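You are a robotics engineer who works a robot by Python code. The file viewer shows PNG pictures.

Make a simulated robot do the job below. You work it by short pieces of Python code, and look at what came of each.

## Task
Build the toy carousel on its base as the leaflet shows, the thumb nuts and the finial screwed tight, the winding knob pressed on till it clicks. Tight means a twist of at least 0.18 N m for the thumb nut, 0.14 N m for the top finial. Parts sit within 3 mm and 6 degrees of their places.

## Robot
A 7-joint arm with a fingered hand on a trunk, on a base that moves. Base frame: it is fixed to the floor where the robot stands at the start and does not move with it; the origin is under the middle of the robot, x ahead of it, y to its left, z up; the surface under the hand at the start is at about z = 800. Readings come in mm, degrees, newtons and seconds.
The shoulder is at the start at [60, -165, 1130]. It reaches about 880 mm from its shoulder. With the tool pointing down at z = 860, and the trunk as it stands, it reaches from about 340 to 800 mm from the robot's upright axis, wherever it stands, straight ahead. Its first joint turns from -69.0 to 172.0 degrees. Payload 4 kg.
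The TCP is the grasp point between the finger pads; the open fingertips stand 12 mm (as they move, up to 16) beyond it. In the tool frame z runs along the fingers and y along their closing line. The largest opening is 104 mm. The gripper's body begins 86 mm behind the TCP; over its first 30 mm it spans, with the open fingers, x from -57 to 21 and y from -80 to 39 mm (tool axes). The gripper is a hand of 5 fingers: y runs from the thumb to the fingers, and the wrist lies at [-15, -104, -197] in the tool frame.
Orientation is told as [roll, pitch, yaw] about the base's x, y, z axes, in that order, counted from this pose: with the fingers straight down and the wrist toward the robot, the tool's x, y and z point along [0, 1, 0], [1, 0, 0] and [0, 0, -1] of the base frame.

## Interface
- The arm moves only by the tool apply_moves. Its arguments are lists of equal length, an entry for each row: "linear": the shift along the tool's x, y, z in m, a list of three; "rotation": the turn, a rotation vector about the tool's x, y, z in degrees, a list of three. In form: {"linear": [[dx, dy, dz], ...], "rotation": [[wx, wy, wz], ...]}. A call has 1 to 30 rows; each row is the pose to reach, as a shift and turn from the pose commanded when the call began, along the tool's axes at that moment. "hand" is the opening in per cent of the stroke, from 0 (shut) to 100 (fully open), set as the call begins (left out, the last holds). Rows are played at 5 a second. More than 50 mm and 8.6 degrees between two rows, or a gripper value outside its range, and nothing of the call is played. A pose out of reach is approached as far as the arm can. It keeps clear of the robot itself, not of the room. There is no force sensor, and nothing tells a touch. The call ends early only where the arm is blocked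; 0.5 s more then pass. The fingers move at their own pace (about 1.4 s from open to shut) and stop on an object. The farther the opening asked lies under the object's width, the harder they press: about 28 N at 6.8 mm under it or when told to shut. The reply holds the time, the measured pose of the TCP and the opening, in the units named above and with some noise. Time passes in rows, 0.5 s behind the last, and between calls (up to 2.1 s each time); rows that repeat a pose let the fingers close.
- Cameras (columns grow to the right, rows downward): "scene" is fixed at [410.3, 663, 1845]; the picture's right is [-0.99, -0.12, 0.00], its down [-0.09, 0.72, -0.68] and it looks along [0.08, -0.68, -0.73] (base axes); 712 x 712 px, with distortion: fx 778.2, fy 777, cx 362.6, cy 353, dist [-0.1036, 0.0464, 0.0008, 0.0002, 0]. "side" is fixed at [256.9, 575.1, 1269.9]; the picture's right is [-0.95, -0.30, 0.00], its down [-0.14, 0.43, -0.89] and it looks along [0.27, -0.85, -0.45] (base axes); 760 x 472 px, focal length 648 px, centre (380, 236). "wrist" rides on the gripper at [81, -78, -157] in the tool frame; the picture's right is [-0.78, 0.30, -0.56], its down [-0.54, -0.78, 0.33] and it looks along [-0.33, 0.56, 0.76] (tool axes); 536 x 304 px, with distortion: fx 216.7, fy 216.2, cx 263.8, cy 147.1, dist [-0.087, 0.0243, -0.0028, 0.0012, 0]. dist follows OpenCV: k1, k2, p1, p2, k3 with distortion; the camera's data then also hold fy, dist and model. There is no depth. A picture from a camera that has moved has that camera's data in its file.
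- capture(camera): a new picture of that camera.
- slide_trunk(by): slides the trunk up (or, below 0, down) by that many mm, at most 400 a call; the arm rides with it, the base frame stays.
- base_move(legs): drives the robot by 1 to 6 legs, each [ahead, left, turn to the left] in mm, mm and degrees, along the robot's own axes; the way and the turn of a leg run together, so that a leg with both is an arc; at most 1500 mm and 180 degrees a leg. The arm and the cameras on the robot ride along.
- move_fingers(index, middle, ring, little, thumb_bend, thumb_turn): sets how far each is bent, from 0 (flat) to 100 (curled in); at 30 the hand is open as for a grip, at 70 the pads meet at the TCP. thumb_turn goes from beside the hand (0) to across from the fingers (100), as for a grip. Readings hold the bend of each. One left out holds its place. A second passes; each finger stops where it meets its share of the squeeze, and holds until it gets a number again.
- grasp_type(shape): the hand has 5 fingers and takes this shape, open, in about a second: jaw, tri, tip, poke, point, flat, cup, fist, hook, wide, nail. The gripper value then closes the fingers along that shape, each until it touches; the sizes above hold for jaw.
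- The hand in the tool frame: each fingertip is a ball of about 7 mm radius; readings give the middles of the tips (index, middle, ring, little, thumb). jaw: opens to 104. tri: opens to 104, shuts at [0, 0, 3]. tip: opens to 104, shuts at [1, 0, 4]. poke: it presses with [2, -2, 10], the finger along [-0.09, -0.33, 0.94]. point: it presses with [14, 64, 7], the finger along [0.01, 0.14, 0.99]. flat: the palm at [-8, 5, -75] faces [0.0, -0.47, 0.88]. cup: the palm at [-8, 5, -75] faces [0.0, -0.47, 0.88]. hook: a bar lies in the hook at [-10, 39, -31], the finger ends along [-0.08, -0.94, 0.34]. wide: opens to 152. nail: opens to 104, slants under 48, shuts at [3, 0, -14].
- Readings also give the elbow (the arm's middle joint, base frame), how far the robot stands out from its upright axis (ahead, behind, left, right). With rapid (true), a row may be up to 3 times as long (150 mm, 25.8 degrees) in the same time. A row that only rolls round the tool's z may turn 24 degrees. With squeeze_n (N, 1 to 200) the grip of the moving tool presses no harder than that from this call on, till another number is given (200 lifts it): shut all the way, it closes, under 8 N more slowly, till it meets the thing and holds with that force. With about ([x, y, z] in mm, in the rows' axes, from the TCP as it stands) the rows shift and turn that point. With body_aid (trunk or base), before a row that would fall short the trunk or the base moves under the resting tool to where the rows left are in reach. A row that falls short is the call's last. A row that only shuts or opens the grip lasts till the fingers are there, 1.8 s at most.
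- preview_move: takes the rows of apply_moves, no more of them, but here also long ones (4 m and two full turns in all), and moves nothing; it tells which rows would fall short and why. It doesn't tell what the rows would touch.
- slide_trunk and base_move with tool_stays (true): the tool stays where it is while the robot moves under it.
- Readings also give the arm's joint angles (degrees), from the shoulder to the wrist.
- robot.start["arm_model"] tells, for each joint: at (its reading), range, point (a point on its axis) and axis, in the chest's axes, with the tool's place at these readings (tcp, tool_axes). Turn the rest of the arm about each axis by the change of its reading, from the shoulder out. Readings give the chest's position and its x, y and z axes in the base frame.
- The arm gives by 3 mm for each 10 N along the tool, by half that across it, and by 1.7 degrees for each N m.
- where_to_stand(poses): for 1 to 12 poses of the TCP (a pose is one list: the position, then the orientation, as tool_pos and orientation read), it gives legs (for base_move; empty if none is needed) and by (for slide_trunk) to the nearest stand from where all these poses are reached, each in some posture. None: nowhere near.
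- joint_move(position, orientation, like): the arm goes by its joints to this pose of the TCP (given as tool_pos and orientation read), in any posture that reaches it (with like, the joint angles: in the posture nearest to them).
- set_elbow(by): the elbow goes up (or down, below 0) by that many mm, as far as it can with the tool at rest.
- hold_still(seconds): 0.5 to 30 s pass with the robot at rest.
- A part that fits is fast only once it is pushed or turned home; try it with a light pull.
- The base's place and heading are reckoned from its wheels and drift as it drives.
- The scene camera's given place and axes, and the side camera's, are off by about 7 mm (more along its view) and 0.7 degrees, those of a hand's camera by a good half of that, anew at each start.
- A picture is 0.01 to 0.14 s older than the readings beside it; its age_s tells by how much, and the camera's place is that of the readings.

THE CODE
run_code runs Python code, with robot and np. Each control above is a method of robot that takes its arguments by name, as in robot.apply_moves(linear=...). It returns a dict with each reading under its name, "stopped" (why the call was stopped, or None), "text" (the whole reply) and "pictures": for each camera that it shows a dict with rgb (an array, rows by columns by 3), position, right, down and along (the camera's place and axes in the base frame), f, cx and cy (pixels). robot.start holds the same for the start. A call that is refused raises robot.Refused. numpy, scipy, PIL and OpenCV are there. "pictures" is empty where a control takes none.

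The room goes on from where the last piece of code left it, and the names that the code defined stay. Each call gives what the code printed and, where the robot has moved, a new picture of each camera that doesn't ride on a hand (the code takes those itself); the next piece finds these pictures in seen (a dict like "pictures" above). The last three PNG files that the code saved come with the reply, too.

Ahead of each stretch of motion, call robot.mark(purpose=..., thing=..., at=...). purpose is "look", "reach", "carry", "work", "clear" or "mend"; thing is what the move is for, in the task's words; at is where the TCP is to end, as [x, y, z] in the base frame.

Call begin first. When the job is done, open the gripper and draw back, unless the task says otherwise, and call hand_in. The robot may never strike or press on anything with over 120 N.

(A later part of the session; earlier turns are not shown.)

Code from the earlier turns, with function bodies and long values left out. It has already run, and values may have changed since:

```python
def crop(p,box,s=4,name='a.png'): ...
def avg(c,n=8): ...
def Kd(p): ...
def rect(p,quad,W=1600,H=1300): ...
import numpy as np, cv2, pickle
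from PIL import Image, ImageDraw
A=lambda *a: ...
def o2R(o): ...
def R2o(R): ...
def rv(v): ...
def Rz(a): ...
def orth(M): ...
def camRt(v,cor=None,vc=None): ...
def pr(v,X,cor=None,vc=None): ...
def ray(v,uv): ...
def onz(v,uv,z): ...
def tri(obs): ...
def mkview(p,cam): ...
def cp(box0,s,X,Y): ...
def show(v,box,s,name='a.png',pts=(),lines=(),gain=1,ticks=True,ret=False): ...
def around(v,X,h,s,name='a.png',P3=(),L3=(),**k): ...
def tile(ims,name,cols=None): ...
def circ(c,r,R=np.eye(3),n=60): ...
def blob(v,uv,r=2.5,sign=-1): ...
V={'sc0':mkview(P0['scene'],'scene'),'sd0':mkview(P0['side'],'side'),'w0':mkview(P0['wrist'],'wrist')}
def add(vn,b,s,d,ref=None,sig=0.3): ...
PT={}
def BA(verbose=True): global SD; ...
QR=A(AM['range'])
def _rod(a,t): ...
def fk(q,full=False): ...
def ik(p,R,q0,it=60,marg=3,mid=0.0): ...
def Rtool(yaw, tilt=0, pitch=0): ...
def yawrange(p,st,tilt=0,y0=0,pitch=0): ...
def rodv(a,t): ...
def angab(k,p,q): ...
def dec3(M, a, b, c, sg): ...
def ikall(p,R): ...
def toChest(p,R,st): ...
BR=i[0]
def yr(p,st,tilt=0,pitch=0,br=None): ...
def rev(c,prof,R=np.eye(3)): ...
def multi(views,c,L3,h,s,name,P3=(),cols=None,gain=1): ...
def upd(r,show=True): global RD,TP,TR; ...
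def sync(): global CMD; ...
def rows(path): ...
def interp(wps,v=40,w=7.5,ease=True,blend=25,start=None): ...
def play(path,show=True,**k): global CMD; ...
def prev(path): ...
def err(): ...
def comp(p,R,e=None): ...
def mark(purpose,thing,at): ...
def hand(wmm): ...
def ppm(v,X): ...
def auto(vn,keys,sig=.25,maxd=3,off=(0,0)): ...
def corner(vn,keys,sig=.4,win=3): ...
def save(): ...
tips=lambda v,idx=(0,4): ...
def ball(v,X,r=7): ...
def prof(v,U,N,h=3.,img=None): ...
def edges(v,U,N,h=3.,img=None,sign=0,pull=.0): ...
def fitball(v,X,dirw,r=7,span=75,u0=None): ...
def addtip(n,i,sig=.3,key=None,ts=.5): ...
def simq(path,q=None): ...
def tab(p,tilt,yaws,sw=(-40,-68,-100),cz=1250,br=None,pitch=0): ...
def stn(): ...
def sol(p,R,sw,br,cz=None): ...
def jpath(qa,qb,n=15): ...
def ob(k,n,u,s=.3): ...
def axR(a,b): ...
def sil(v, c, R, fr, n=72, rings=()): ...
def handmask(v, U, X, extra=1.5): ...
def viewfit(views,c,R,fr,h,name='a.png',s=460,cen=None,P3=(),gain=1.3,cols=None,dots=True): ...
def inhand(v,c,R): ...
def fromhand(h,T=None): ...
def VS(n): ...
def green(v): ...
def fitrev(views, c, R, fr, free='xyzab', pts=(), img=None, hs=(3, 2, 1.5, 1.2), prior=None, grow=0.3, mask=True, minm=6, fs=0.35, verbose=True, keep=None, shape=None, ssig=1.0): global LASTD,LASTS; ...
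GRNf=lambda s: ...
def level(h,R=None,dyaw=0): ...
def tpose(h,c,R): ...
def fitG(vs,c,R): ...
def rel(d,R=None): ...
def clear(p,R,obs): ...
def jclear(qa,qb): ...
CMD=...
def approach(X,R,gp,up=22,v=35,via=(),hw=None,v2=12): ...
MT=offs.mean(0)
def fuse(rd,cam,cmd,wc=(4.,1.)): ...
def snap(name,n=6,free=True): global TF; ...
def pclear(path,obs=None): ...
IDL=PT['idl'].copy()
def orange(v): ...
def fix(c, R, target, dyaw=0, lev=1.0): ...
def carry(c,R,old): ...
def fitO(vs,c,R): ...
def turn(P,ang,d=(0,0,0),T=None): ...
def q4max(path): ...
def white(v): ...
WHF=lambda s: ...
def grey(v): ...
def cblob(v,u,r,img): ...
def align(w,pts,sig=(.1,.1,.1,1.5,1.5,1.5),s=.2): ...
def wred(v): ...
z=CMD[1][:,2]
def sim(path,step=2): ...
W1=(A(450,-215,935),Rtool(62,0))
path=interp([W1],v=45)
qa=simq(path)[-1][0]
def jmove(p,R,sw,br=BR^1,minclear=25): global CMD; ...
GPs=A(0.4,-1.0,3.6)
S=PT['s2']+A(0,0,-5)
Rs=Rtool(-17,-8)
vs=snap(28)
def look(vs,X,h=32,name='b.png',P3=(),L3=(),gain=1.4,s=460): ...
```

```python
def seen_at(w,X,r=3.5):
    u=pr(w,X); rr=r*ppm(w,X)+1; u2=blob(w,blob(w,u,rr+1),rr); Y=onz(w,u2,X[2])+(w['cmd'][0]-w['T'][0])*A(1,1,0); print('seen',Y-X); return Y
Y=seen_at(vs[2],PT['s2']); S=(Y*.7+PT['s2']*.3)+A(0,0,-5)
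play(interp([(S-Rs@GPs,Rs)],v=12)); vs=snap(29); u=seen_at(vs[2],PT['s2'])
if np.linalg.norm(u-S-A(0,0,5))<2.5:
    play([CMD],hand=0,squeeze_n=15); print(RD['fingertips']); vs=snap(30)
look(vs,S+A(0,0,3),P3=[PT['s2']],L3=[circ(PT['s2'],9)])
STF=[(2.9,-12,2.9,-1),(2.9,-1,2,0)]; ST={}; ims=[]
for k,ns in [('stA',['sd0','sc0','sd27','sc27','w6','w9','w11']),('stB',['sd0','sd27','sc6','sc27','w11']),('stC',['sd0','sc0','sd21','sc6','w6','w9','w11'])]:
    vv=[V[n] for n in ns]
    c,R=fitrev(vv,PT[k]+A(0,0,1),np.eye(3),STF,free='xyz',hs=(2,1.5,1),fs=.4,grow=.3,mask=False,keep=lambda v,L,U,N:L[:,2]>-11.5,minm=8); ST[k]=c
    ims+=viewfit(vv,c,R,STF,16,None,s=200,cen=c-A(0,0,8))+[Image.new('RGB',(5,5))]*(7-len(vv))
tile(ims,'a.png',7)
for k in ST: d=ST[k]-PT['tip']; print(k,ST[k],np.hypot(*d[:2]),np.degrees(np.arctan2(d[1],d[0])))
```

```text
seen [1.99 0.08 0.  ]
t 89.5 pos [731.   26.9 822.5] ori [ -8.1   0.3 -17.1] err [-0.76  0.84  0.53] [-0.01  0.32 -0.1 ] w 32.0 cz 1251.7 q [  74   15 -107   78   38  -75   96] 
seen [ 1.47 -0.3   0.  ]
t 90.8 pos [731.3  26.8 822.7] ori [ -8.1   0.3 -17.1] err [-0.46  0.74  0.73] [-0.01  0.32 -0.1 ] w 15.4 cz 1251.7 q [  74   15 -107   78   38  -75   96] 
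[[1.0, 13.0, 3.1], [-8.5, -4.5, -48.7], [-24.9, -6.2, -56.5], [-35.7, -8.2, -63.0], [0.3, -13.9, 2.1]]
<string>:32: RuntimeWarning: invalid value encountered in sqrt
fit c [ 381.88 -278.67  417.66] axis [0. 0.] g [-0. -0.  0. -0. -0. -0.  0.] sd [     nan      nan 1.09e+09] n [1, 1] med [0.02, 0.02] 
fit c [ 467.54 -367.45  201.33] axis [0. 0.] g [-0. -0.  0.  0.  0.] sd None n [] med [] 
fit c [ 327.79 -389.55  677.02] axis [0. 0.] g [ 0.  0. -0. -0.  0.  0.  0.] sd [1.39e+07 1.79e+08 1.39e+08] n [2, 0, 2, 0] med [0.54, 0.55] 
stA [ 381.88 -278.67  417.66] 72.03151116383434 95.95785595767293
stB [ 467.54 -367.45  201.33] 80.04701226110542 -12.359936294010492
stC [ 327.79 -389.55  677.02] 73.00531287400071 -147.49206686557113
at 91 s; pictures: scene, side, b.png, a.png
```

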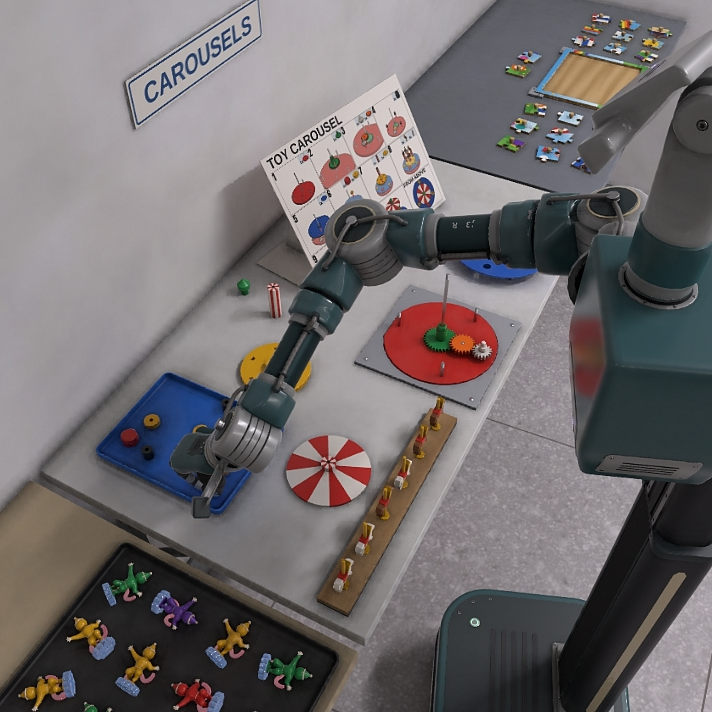

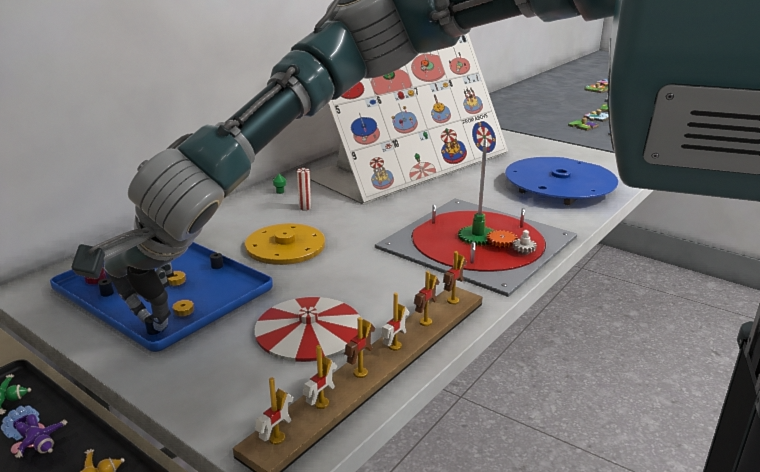

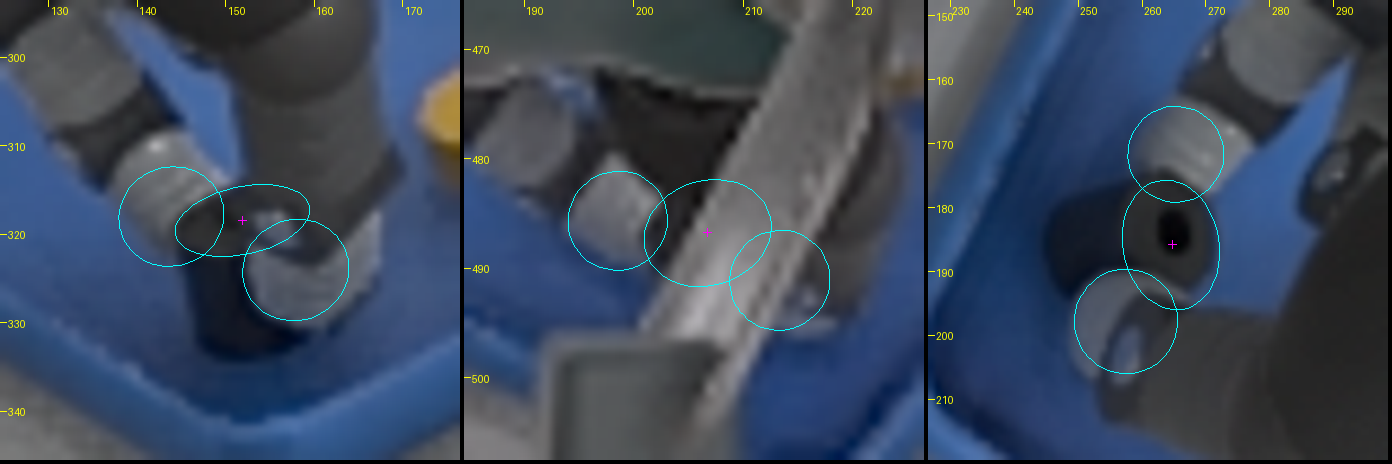

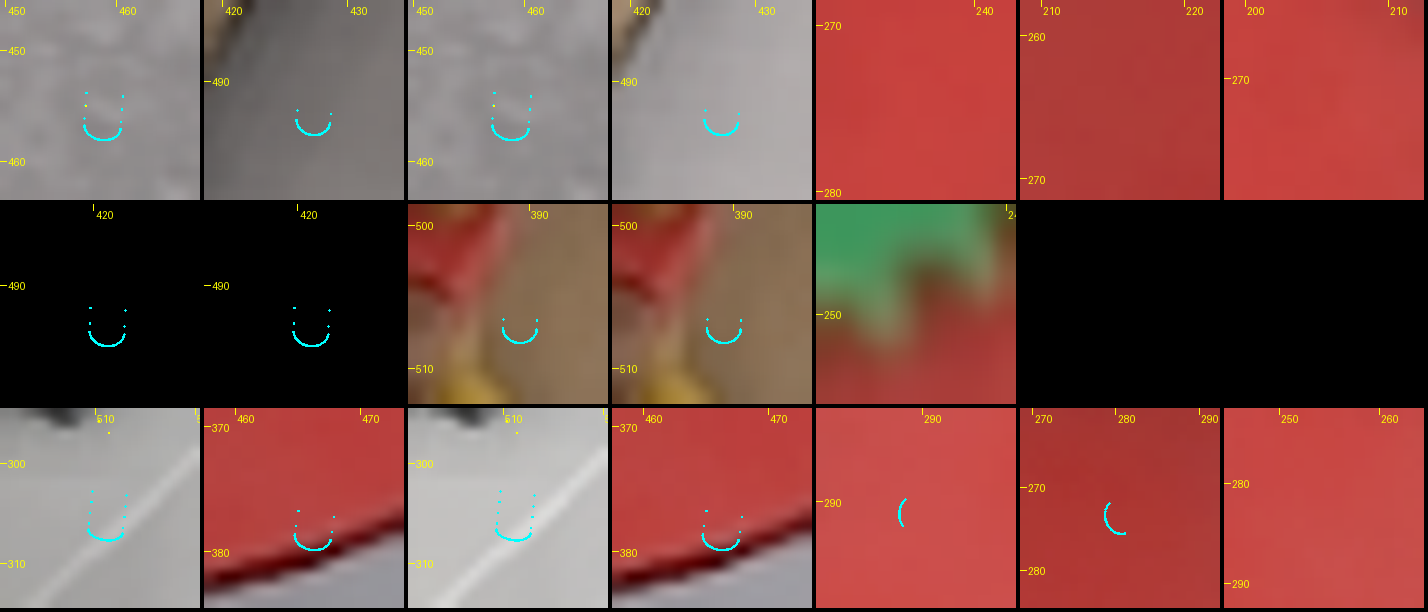

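```python
STF=[(2.8,-30,2.8,0)]; ST={}; ims=[]
for k,ns in [('stA',['sd0','sc0','sd27','sc27','w6','w9','w11']),('stB',['sd0','sd27','sc6','sc27','w11']),('stC',['sd0','sc0','sd21','sc6','w6','w9','w11'])]:
    vv=[V[n] for n in ns]
    c,R=fitrev(vv,PT[k]+A(0,0,0.5),np.eye(3),STF,free='xyz',hs=(1.5,1.2,1),fs=.4,grow=.3,mask=False,keep=lambda v,L,U,N:L[:,2]>-29,minm=6,prior=[1.5,1.5,1.5,1,1]); ST[k]=c
    ims+=viewfit(vv,c,R,STF,22,None,s=200,cen=c-A(0,0,13))+[Image.new('RGB',(5,5))]*(7-len(vv))
tile(ims,'a.png',7)
for k in ST: d=ST[k]-PT['tip']; print(k,ST[k],np.hypot(*d[:2]),np.degrees(np.arctan2(d[1],d[0])))
Ri=Rtool(32,-8); TA=A(ST['stA'][0],ST['stA'][1],872)
path=interp([rel((0,0,25)),(A(640,-60,905),Rtool(5,-8)),(A(450,-215,922),Rtool(35,-8)),(TA-Ri@GPs+A(8,8,20),Ri),(TA-Ri@GPs,Ri)],v=42); sim(path); r=prev(path)
if 'every row' in r['text'] and min(pclear(path).values())>8:
    mark('carry','spacer',(TA[0],TA[1],826)); play(path); print(RD['elbow'])
    vs=snap(31); look(vs,TA-A(0,0,18),h=36,P3=[ST['stA']])
```

```text
fit c [ 382.06 -264.64  842.44] axis [0. 0.] g [-0.04  0.05 -0.11 -0.14 -0.03  0.29 -0.02] sd [0.09 0.11 0.2 ] n [70, 58, 70, 58, 40, 65, 55] med [0.25, 0.15, 0.42, 0.11, 0.15, 0.23, 0.14] 
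fit c [ 469.5  -379.43  841.94] axis [0. 0.] g [ 0.11 -0.19 -0.28  0.15  0.06] sd [0.15 0.22 0.27] n [67, 67, 58, 58, 57] med [0.15, 0.29, 0.5, 0.39, 0.35] 
fit c [ 328.21 -410.2   843.23] axis [0. 0.] g [-0.17 -0.15 -0.4  -0.1   0.21  0.25  0.21] sd [0.07 0.22 0.3 ] n [66, 58, 66, 58, 49, 65, 47] med [0.22, 0.08, 0.28, 0.1, 0.25, 0.14, 0.39] 
stA [ 382.06 -264.64  842.44] 85.98064795486289 94.86541744413
stB [ 469.5  -379.43  841.94] 85.2716323650349 -19.968131267320747
stC [ 328.21 -410.2   843.23] 85.58475454086197 -135.59127612777405
end q [  84  116 -132  138   35  -22   12] min margins [ 79  31  15   2 123  39  77] elbow-axle 252 elbow end [  54.71 -436.67 1252.53] err 0.0 {'leaf': 264, 'axle': 37, 'horse': 85}
every row is in reach
fingertips at the last pose, as now bent (base frame): [[393.0, -257.0, 872.0], [380.0, -267.0, 925.0], [386.0, -282.0, 936.0], [390.0, -291.0, 943.0], [371.0, -272.0, 874.0]]
t 94.8 pos [ 381.8 -263.8  874.1] ori [-8.   0.1 32. ] err [-1.05  0.22 -1.52] [-0.05  0.08 -0.  ] w 14.5 cz 1252.7 q [  80  114 -130  138   28  -22   20] 
[64.8, -441.9, 1256.9]
at 95 s; pictures: scene, side, a.png, b.png
```

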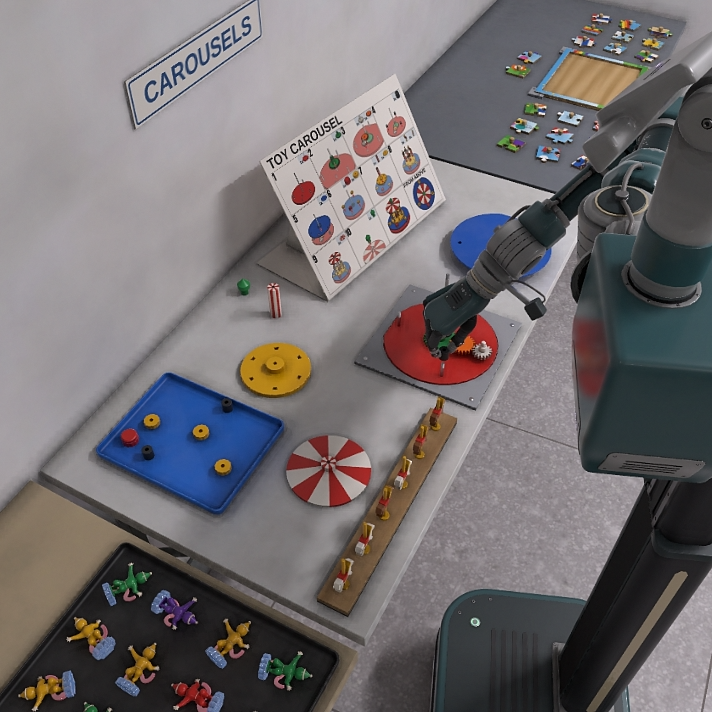

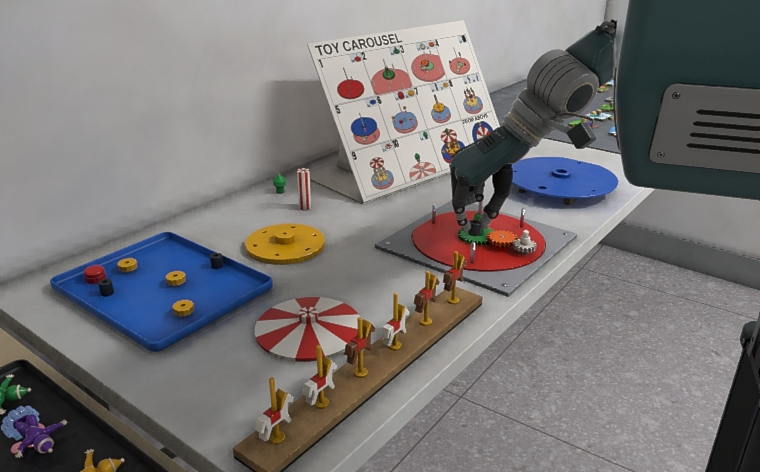

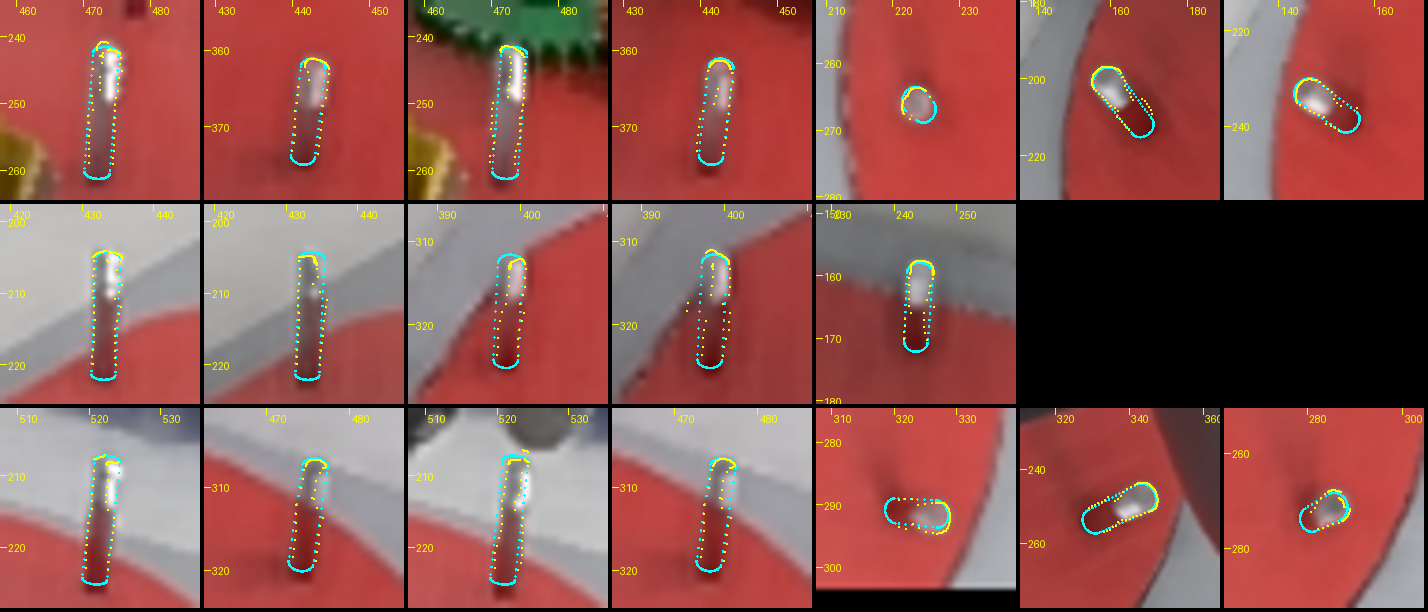

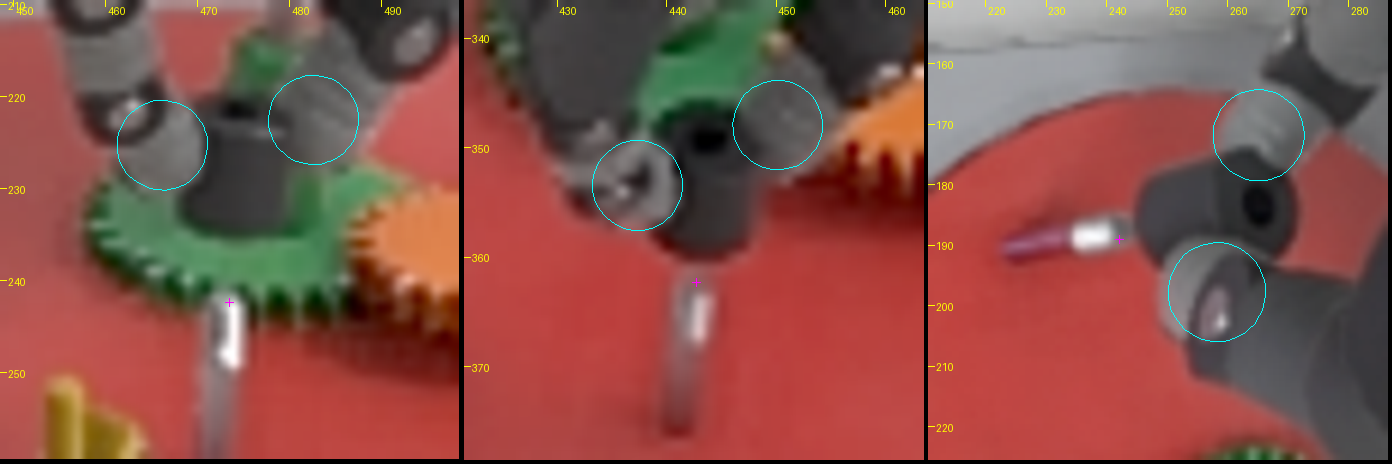

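```python
for k in ST: ST[k][2]=842.6
def alignrev(w,c,fr,keep=None,img=None,hs=(3,2,1.5,1),prior=1.5,mask=True,minm=6):
    w['vc']=np.zeros(6)
    c2,_=fitrev([w],c,np.eye(3),fr,free='xyz',hs=hs,fs=.4,grow=.3,keep=keep,minm=minm,prior=[prior,prior,prior*.6,1,1],img=img,mask=mask,verbose=False)
    d=A(c)-c2; w['vc']=np.r_[0,0,0,w['R'].T@d]; print('wrist shift',d); return d
SPF=[(9,0,9,16.5)]
def dark(v):
    a=v['rgb'].astype(float); return -a.max(2)
def fitS(vs,c,R,holes=(0,1,2)):
    top=c+R@A(0,0,16.5); pts=[]
    for i in holes:
        v=vs[i]; r=3.5*ppm(v,top)+.6; pts.append((v,(0,0,16.5),blob(v,blob(v,pr(v,top),r+.5),r),.15 if i else .3))
    print([np.round(p[2],1) for p in pts])
    return fitrev(vs,c,R,SPF,pts=pts,img=dark,hs=(2.5,2,1.5),fs=.4,grow=.3,prior=[2,2,1,5,5],minm=6,keep=lambda v,L,U,N:L[:,2]<9,mask=False)
alignrev(vs[2],ST['stA'],STF,keep=lambda v,L,U,N:(L[:,2]>-29)&(L[:,2]<-1))
c=TF[0]+TF[1]@GPs-A(0,0,11.5)
c,R=fitS(vs,c,np.eye(3)); viewfit(vs,c,R,SPF,26,'a.png',P3=[c,c+16.5*R[:,2],ST['stA'],ST['stA']-A(0,0,25)],cen=c-A(0,0,5))
```

```text
wrist shift [-0.55 -0.96  0.  ]
[array([474.6, 221.5]), array([443.7, 349.1]), array([265.2, 183.7])]
fit c [ 381.25 -265.05  859.2 ] axis [ 6.49 -0.68] g [0.8  0.51 0.02] sd [0.39 0.34 0.22 1.33 1.49] n [45, 42, 41] med [0.26, 0.48, 0.27]
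at 95 s; pictures: a.png
```

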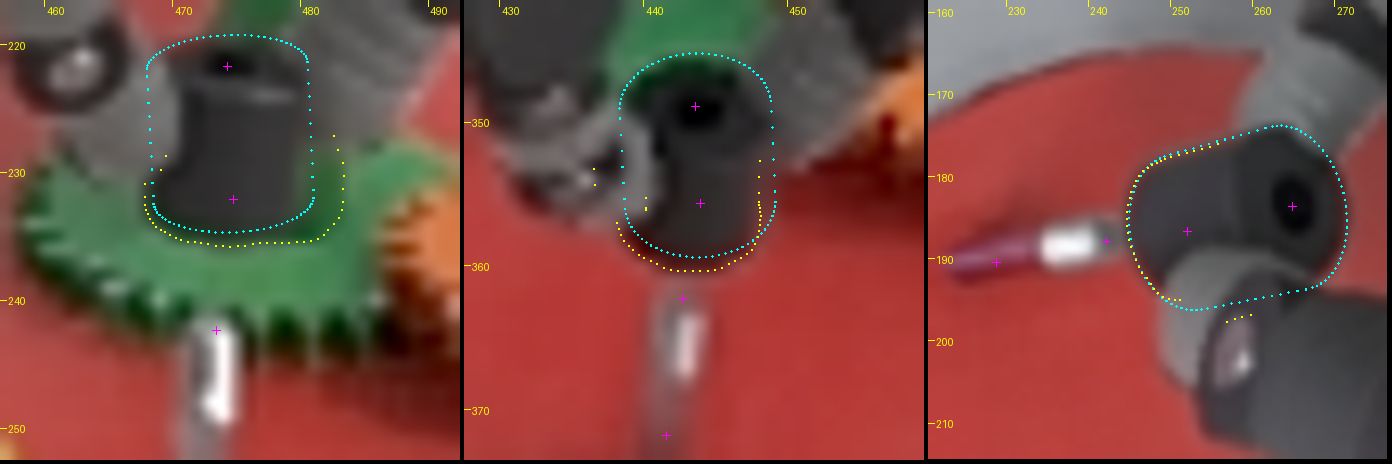

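```python
def dark(v):
    a=v['rgb'].astype(float); return -np.minimum(np.maximum(a.mean(2)-55,0)*1.2+1.3*(a.max(2)-a.min(2)),90)
HS=17.5; SPF=[(8.8,0,8.8,HS)]
def fitS(vs,c,R,holes=(0,1,2),hmax=9):
    top=c+R@A(0,0,HS); pts=[]
    for i in holes:
        v=vs[i]; r=3.5*ppm(v,top)+.6; pts.append((v,(0,0,HS),blob(v,blob(v,pr(v,top),r+.5),r),.15 if i else .3))
    print([np.round(p[2],1) for p in pts])
    return fitrev(vs,c,R,SPF,pts=pts,img=dark,hs=(2.5,2,1.5),fs=.4,grow=.4,prior=[2,2,1,5,5],minm=6,keep=lambda v,L,U,N:L[:,2]<hmax,mask=False)
c,R=fitS(vs,A(382,-265,858.5),np.eye(3)); viewfit(vs,c,R,SPF,26,'a.png',P3=[c,c+HS*R[:,2],ST['stA'],ST['stA']-A(0,0,25)],cen=c-A(0,0,5))
```

```text
[array([474.6, 221.5]), array([443.7, 349.1]), array([265.2, 183.7])]
fit c [ 382.46 -265.03  858.3 ] axis [ 1.93 -0.59] g [ 0.46 -0.12 -0.27] sd [0.26 0.3  0.2  1.13 1.08] n [47, 44, 38] med [0.15, 0.17, 0.2]
at 95 s; pictures: a.png
```

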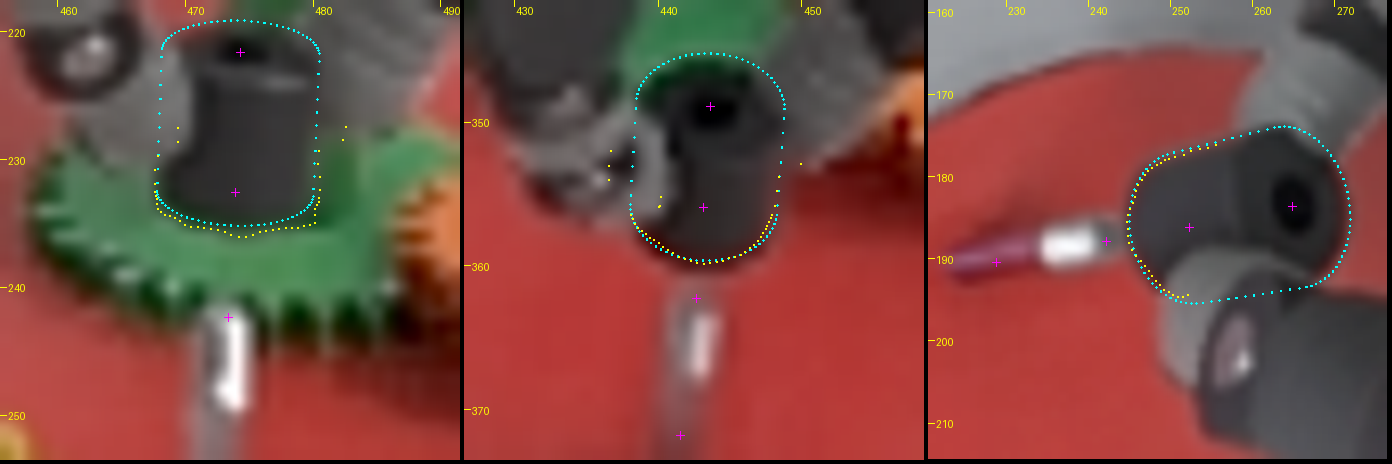

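```python
def wdiff(a,b,box):
    x0,y0,x1,y1=box; g=lambda v:v['rgb'].astype(np.float32)
    r=cv2.matchTemplate(g(b)[y0-6:y1+6,x0-6:x1+6],g(a)[y0:y1,x0:x1],cv2.TM_CCOEFF_NORMED); j,i=np.unravel_index(r.argmax(),r.shape)
    return A(i-6,j-6),round(float(r.max()),2)
def lower_spacer(c,R,st,n):
    global vs
    w0_=vs[2]; old=CMD; T=fix(c,R,A(st[0],st[1],845),lev=.8)
    play([(T[0]+A(0,0,z),T[1]) for z in (7,2,0,-1.5,-3,-5,-7.5)]); c,R=carry(c,R,old)
    vs=snap(n,free=False); d=wdiff(w0_,vs[2],(250,178,270,189)); print('in hand',d)
    if np.abs(d[0]).max()<=1 and err()[0][2]<2.5:
        old=CMD; play([rel((0,0,-z)) for z in (4,11,18,23,25.5,26.5)]); c,R=carry(c,R,old)
        vs=snap(n+1,free=False); print('in hand',wdiff(w0_,vs[2],(250,178,270,189)))
    print(c); viewfit(vs,c,R,SPF,26,'a.png',P3=[c,st],cen=c+A(0,0,10),dots=False)
lower_spacer(c,R,ST['stA'],32)
```

```text
t 96.5 pos [ 382.9 -262.9  855.3] ori [-9.  -1.1 32. ] err [0.92 0.6  0.48] [ 0.21  0.08 -0.01] w 14.5 cz 1252.7 q [  88  114 -140  136   20  -21   23] 
in hand (array([0., 0.]), 0.99)
t 98.0 pos [ 381.3 -263.8  828.8] ori [-9.1 -1.  31.9] err [-0.68 -0.3   0.48] [ 0.07  0.11 -0.11] w 14.4 cz 1254.7 q [  90  108 -148  132    0  -19   44] 
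in hand (array([-4., -1.]), 0.43)
[ 382.06 -264.64  811.  ]
at 98 s; pictures: scene, side, a.png
```

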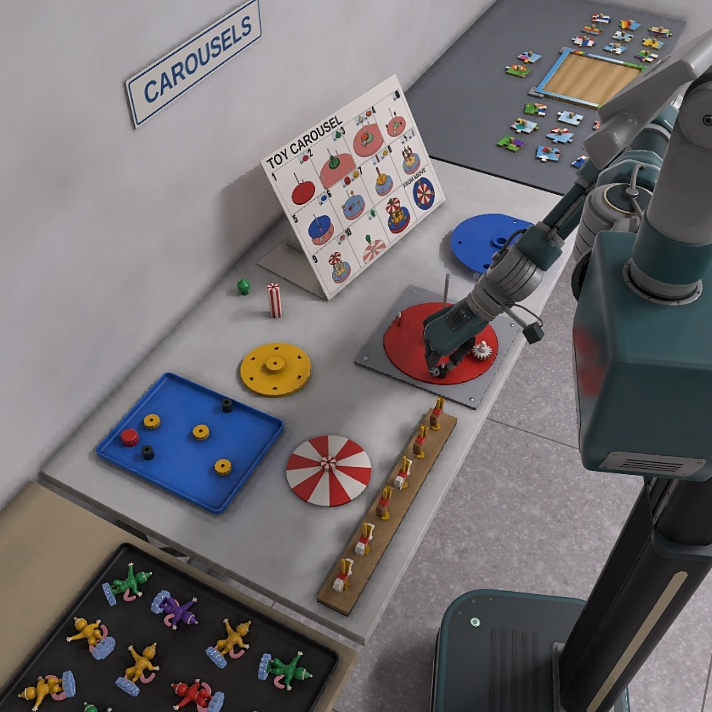

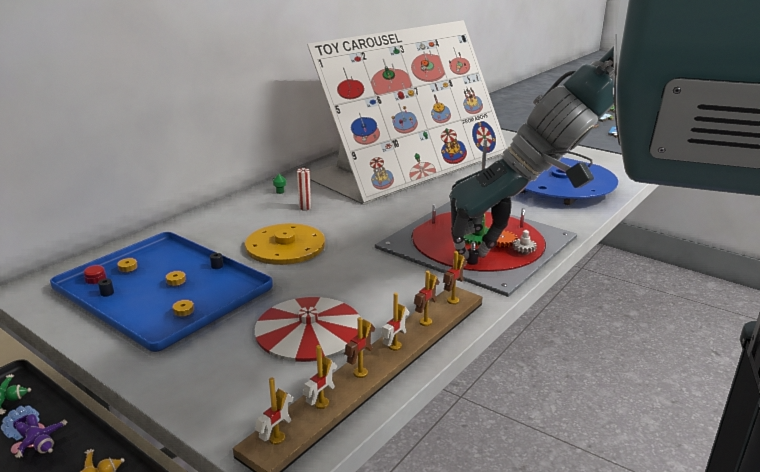

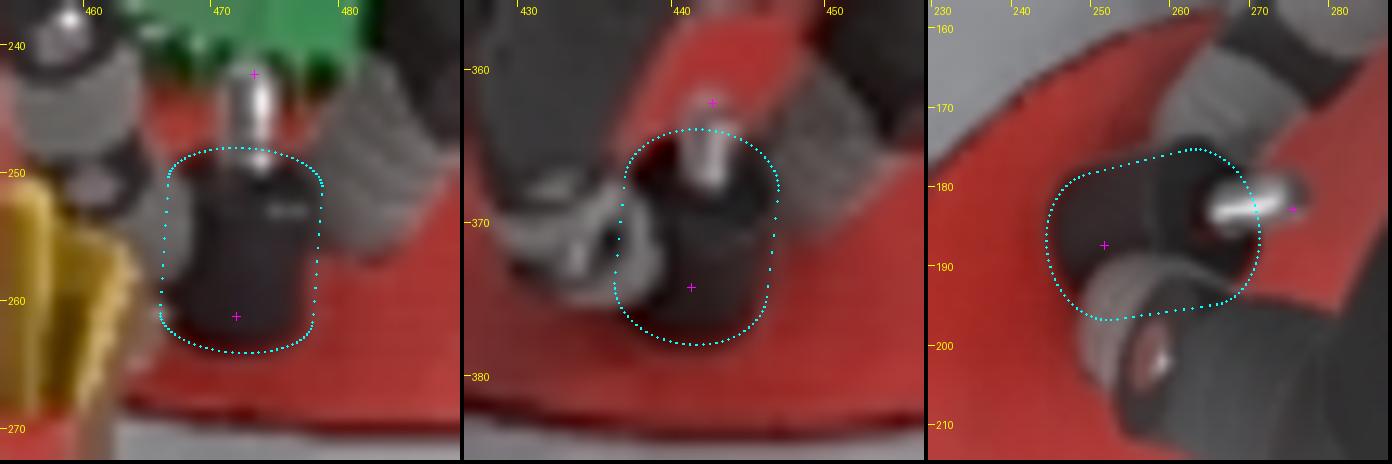

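```python
def run(path,minc=8,**k):
    pc=pclear(path); r=robot.preview_move(**rows(path)); sim(path)
    if 'every row' not in r['text'] or min(pc.values())<minc: print(r['text']); raise Exception('path not ok')
    return play(path,**k)
mark('clear','spacer',(390,-255,880))
play([CMD,CMD]+interp([rel((0,0,28))],v=16),hand=hand(30))
S=PT['s3']+A(0,0,-4.5); Rs=Rtool(-21,-8)
mark('reach','spacer',S)
run(interp([(A(400,-250,900),Rtool(35,-8)),(A(470,-205,920),Rtool(30,-8)),(S+A(-40,0,70),Rs),(S-Rs@GPs+A(0,0,22),Rs)],v=45))
vs=snap(34); Y=seen_at(vs[2],PT['s3']); look(vs,S+A(0,0,10),P3=[PT['s3']],L3=[circ(PT['s3'],8.8)])
```

```text
t 100.3 pos [ 381.2 -263.   855.3] ori [-9.  -1.  31.9] err [-0.78  0.5  -1.02] [ 0.16  0.16 -0.11] w 31.2 cz 1253.0 q [  77  109 -133  136    4  -19   42] 
end q [ 68  38 -94  86  33 -71  83] min margins [ 99  39  26   3 130  36  87] elbow-axle 185 elbow end [ 445.09 -320.13 1146.63] err 0.0 {'leaf': 253, 'axle': 40, 'horse': 83}
t 103.4 pos [ 744.6 -144.3  843.4] ori [ -7.9   0.  -21. ] err [ 2.64  0.64 -1.12] [ 0.09 -0.04  0.  ] w 31.2 cz 1253.8 q [ 67  38 -92  87  32 -72  83] 
seen [-1.69 -0.1   0.  ]
at 103 s; pictures: scene, side, b.png
```

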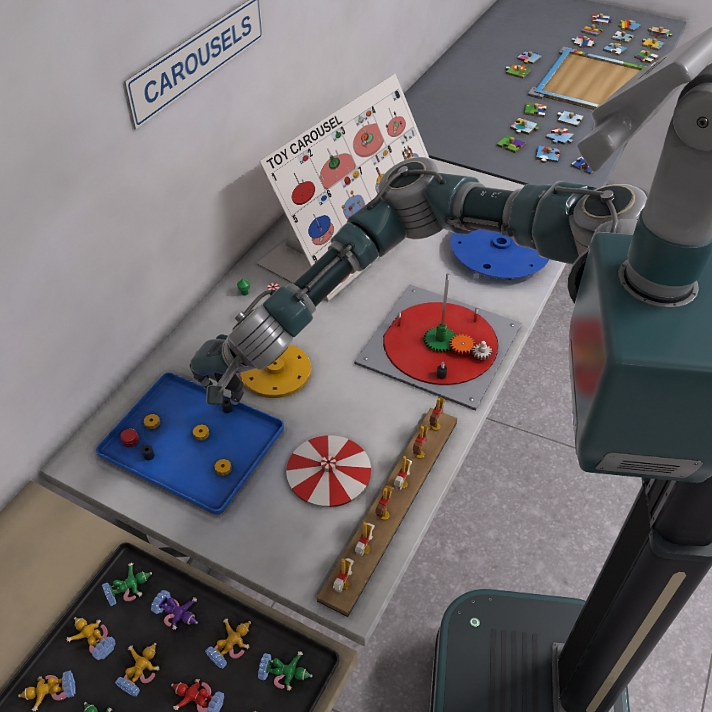

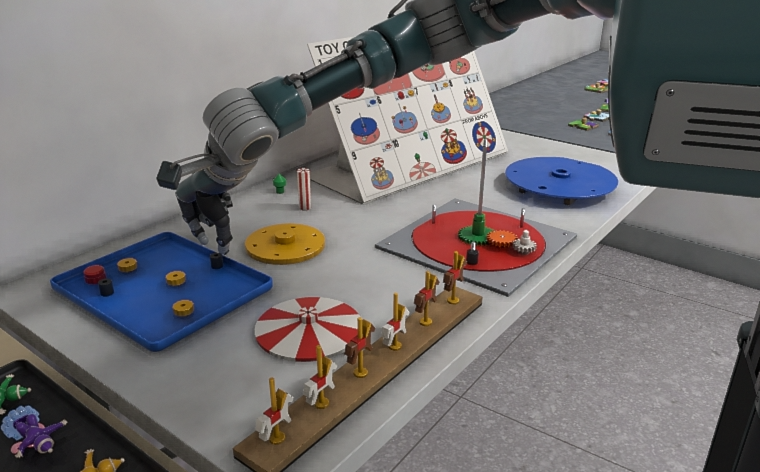

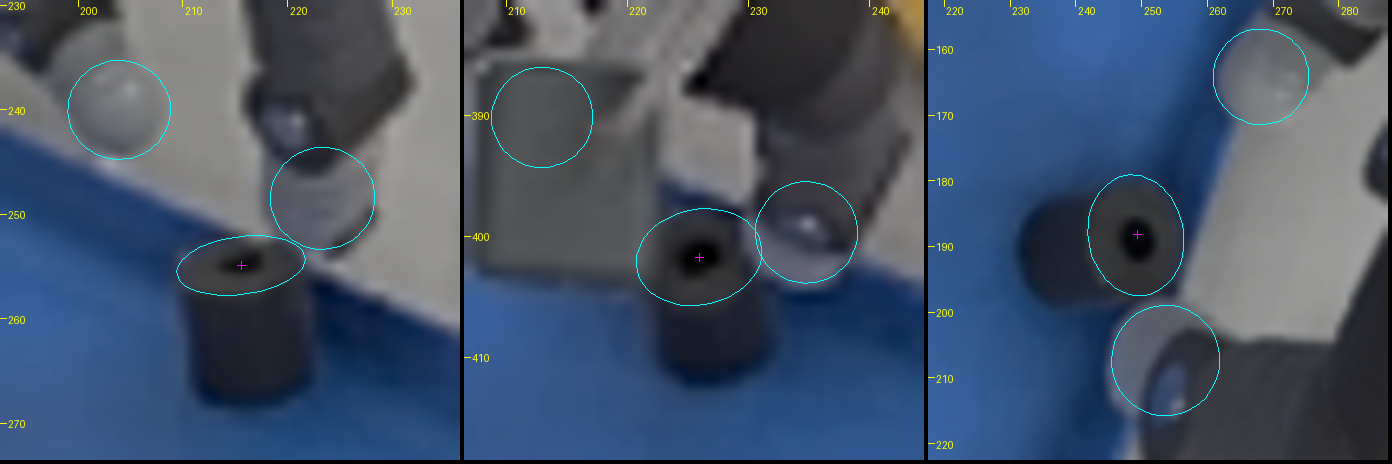

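```python
def grab_spacer(k,Y,Rs,n,dz=-4.5):
    global vs
    S=(Y*.7+PT[k]*.3)+A(0,0,dz)
    play(interp([(S-Rs@GPs,Rs)],v=12)); vs=snap(n); u=seen_at(vs[2],PT[k])
    if np.linalg.norm((u-S)[:2])>2.5: look(vs,S); raise Exception('not where expected')
    play([CMD],hand=0,squeeze_n=15); print(RD['fingertips'])
def hover_spacer(k,n):
    global vs,c,R
    vs=snap(n); alignrev(vs[2],ST[k],STF,keep=lambda v,L,U,N:(L[:,2]>-29)&(L[:,2]<-1))
    c,R=fitS(vs,TF[0]+TF[1]@GPs-A(0,0,13),np.eye(3))
    viewfit(vs,c,R,SPF,30,'a.png',P3=[c,c+HS*R[:,2],ST[k],ST[k]-A(0,0,25)],cen=c-A(0,0,5)); print('off',c-ST[k])
grab_spacer('s3',Y,Rs,35)
Ri=Rtool(25,-5); TA=A(ST['stC'][0],ST['stC'][1],872)
mark('carry','spacer',(TA[0],TA[1],826))
run(interp([rel((0,0,25)),(A(670,-200,900),Rtool(-10,-8)),(A(520,-380,925),Rtool(25,-5)),(A(420,-445,920),Rtool(30,-5)),(TA-Ri@GPs+A(10,-12,18),Ri),(TA-Ri@GPs,Ri)],v=42))
hover_spacer('stC',36)
```

```text
t 105.1 pos [ 742.  -146.   822.9] ori [ -7.8  -0.1 -20.9] err [ 1.23 -1.    0.38] [ 0.15 -0.16  0.1 ] w 31.2 cz 1253.8 q [ 66  38 -94  85  31 -70  84] 
seen [-0.32  0.72  0.  ]
t 106.4 pos [ 742.3 -145.9  822.9] ori [ -7.8   0.  -20.9] err [ 1.53 -0.9   0.38] [ 0.19 -0.07  0.1 ] w 14.9 cz 1253.8 q [ 66  38 -94  85  31 -70  84] 
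[[1.5, 11.2, 3.7], [-9.0, -4.4, -50.0], [-25.5, -6.5, -58.7], [-35.5, -7.8, -63.9], [0.6, -14.8, 1.5]]
end q [  78  128 -122  118  121  -21  -72] min margins [92 19 25 26 42 43 89] elbow-axle 184 elbow end [  -3.58 -404.31 1283.97] err 0.0 {'leaf': 123, 'axle': 33, 'horse': 189}
t 110.7 pos [ 328.  -408.4  874.4] ori [-5.   0.2 25.2] err [-1.16  1.46 -1.22] [-0.08  0.18  0.2 ] w 10.8 cz 1253.4 q [  79  128 -123  118  117  -22  -70] 
wrist shift [-0.26 -0.18  0.  ]
[array([524. , 195.5]), array([479.9, 296.3]), array([261.3, 183.6])]
fit c [ 323.47 -406.03  856.81] axis [ 8.71 -6.62] g [ 0.36  0.37 -0.47] sd [0.33 0.38 0.21 1.41 1.31] n [44, 44, 41] med [0.39, 0.3, 0.22] 
off [-4.74  4.17 14.21]
at 111 s; pictures: scene, side, a.png
```

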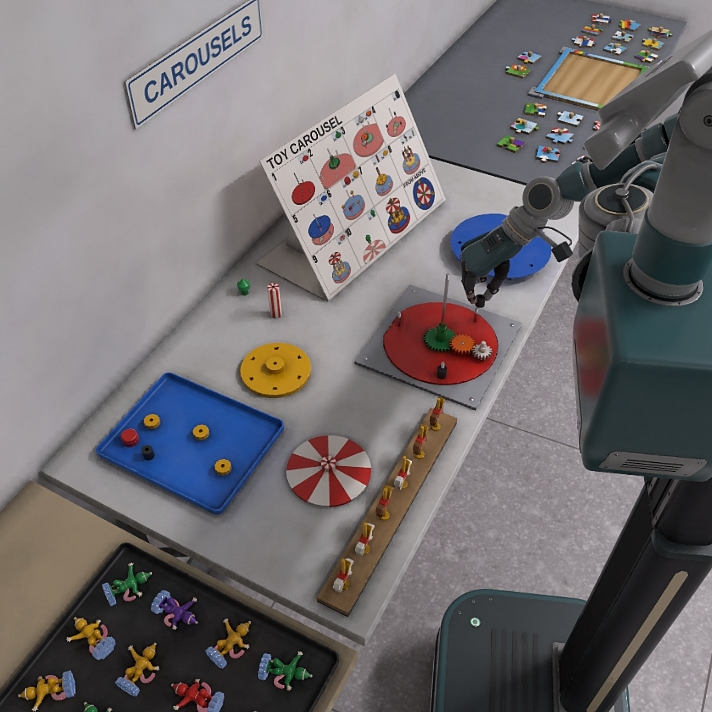

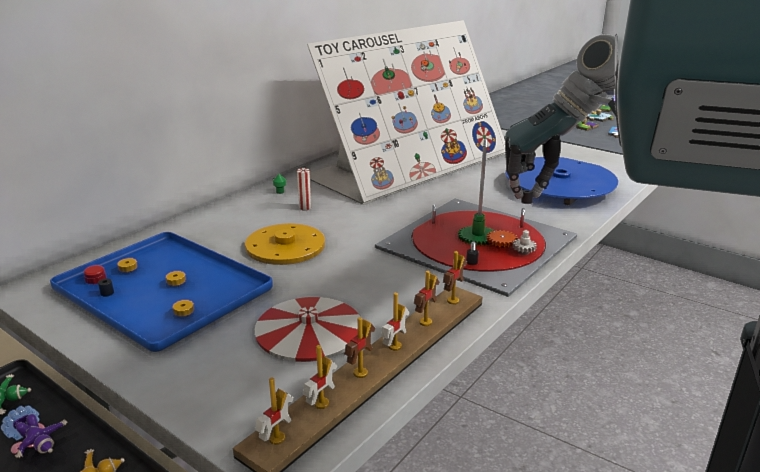

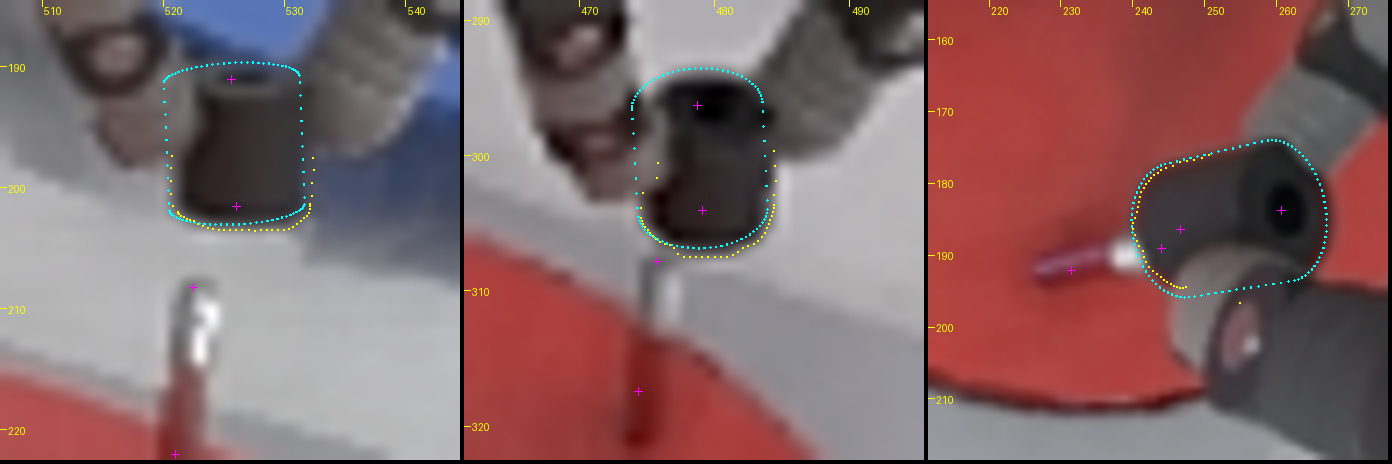

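```python
print(RD['fingertips'])
def fitS2(vs,hole,hmax=9,c0=None):
    pts=[(v,(0,0,HS),blob(v,u,3.5*ppm(v,TF[0])+.6),.15 if i else .3) for i,(v,u) in enumerate(zip(vs,hole)) if u is not None]
    top,e=tri([(p[0],p[2]) for p in pts]); print(top,e)
    return fitrev(vs,top-A(0,0,HS),np.eye(3),SPF,pts=pts,img=dark,hs=(2.5,2,1.5),fs=.4,grow=.4,prior=[4,4,3,10,10],minm=6,keep=lambda v,L,U,N:L[:,2]<hmax,mask=False)
c,R=fitS2(vs,[(526.3,190.8),(479.9,296.3),(261.3,183.6)])
print('off',c-ST['stC'],'in tool',TF[1].T@(c+13*R[:,2]-TF[0]))
ims=viewfit(vs,c,R,SPF,26,None,P3=[c,c+HS*R[:,2],ST['stC']],cen=c+A(0,0,5))
for n in ('w35','w31','w36'): ims.append(show(V[n],(235,160,290,215),8.3,ret=True,gain=1.5))
tile(ims,'a.png',3)
```

```text
[[3.1, 11.8, 4.3], [-7.2, -3.5, -59.4], [-26.0, -4.6, -66.1], [-36.8, -6.1, -70.1], [2.5, -15.1, 2.9]]
[ 327.81 -409.14  870.49] [ 0.24 -2.62 -2.31  0.98 -1.32  0.62]
fit c [ 323.11 -405.46  856.86] axis [10.02 -8.67] g [ 0.32  0.24 -0.79] sd [0.31 0.37 0.21 1.43 1.3 ] n [46, 44, 43] med [0.37, 0.3, 0.23] 
off [-5.11  4.75 14.26] in tool [ 3.64 -1.92  5.57]
at 111 s; pictures: a.png
```

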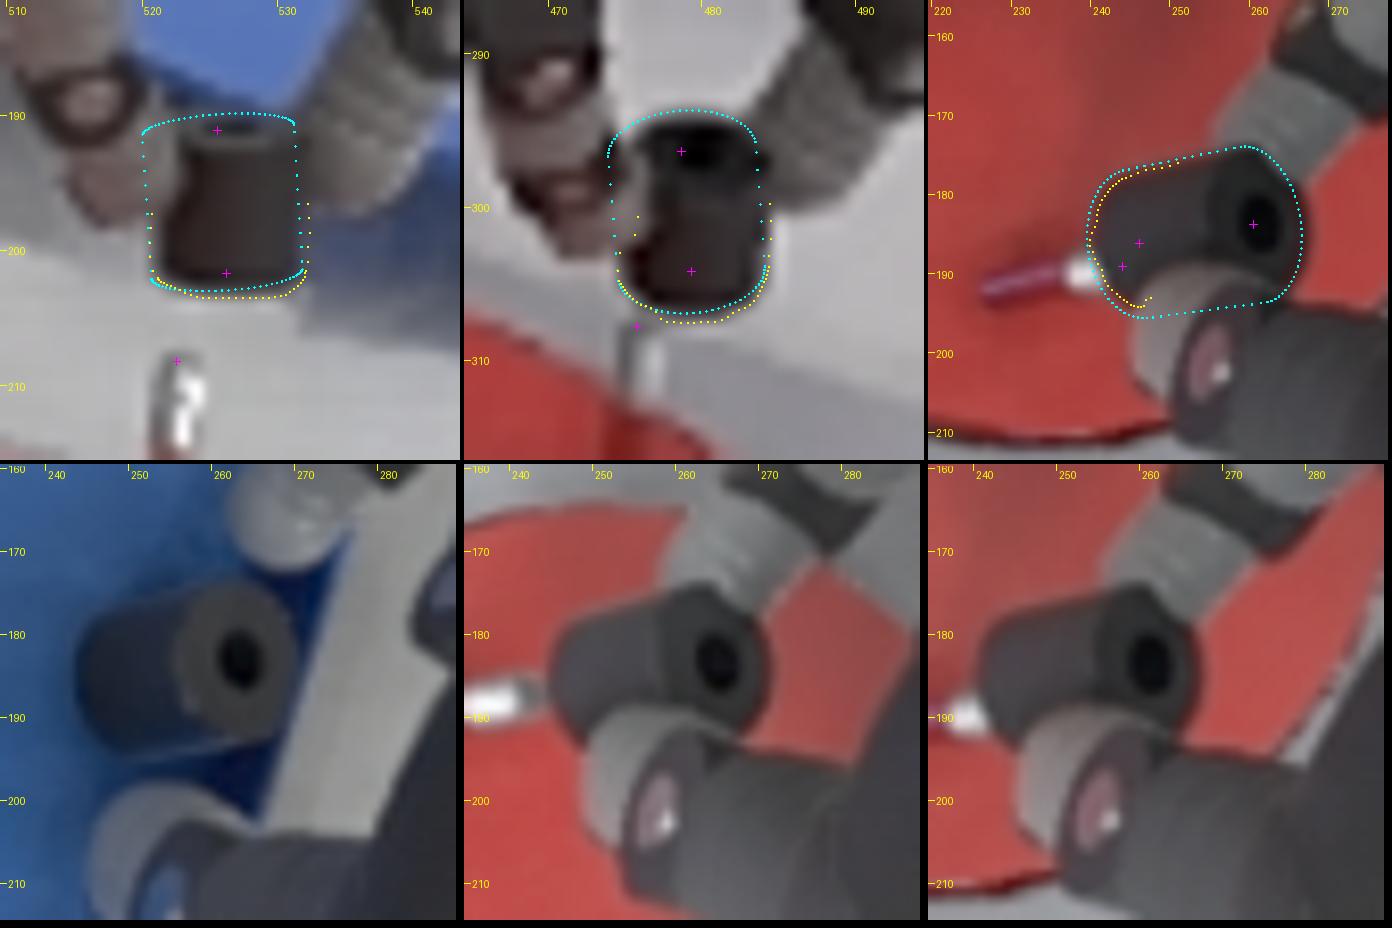

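```python
sd,sc,w=vs
top=[(sd,A(526.7,191.0)),(sc,A(479.9,296.2)),(w,A(261.3,183.6))]
print(tri(top[:2]),tri(top)); print(tri([(sd,A(526.35,201.5)),(sc,A(479.3,304.1))]))
print(w['raw'][0][0]-CMD[0],w['raw'][1][0]-CMD[1]@MT-CMD[0],w['vc'])
ks=['idl','pin','stB','stA','tip','axb']
show(w,(0,0,536,304),2.7,'a.png',pts=[pr(w,PT[k]) for k in ks]+[pr(w,ST['stC']-A(0,0,z)) for z in (0,15,31)]+[pr(w,PT['pin']+A(0,0,23))],lines=[pr(w,circ(PT['axb'],101))])
```

```text
(array([ 324.3 , -408.17,  874.34]), array([ 0.12, -0.02, -0.14,  0.03])) (array([ 325.02, -407.6 ,  875.57]), array([-0.3 , -0.66, -0.46, -0.28, -0.61,  0.15]))
(array([ 323.09, -405.53,  857.17]), array([-0.05,  0.01,  0.06, -0.02]))
[-1.16  1.46 -1.22] [-1.96  0.33  0.17] [ 0.    0.    0.   -0.05  0.27 -0.15]
at 111 s; pictures: a.png
```

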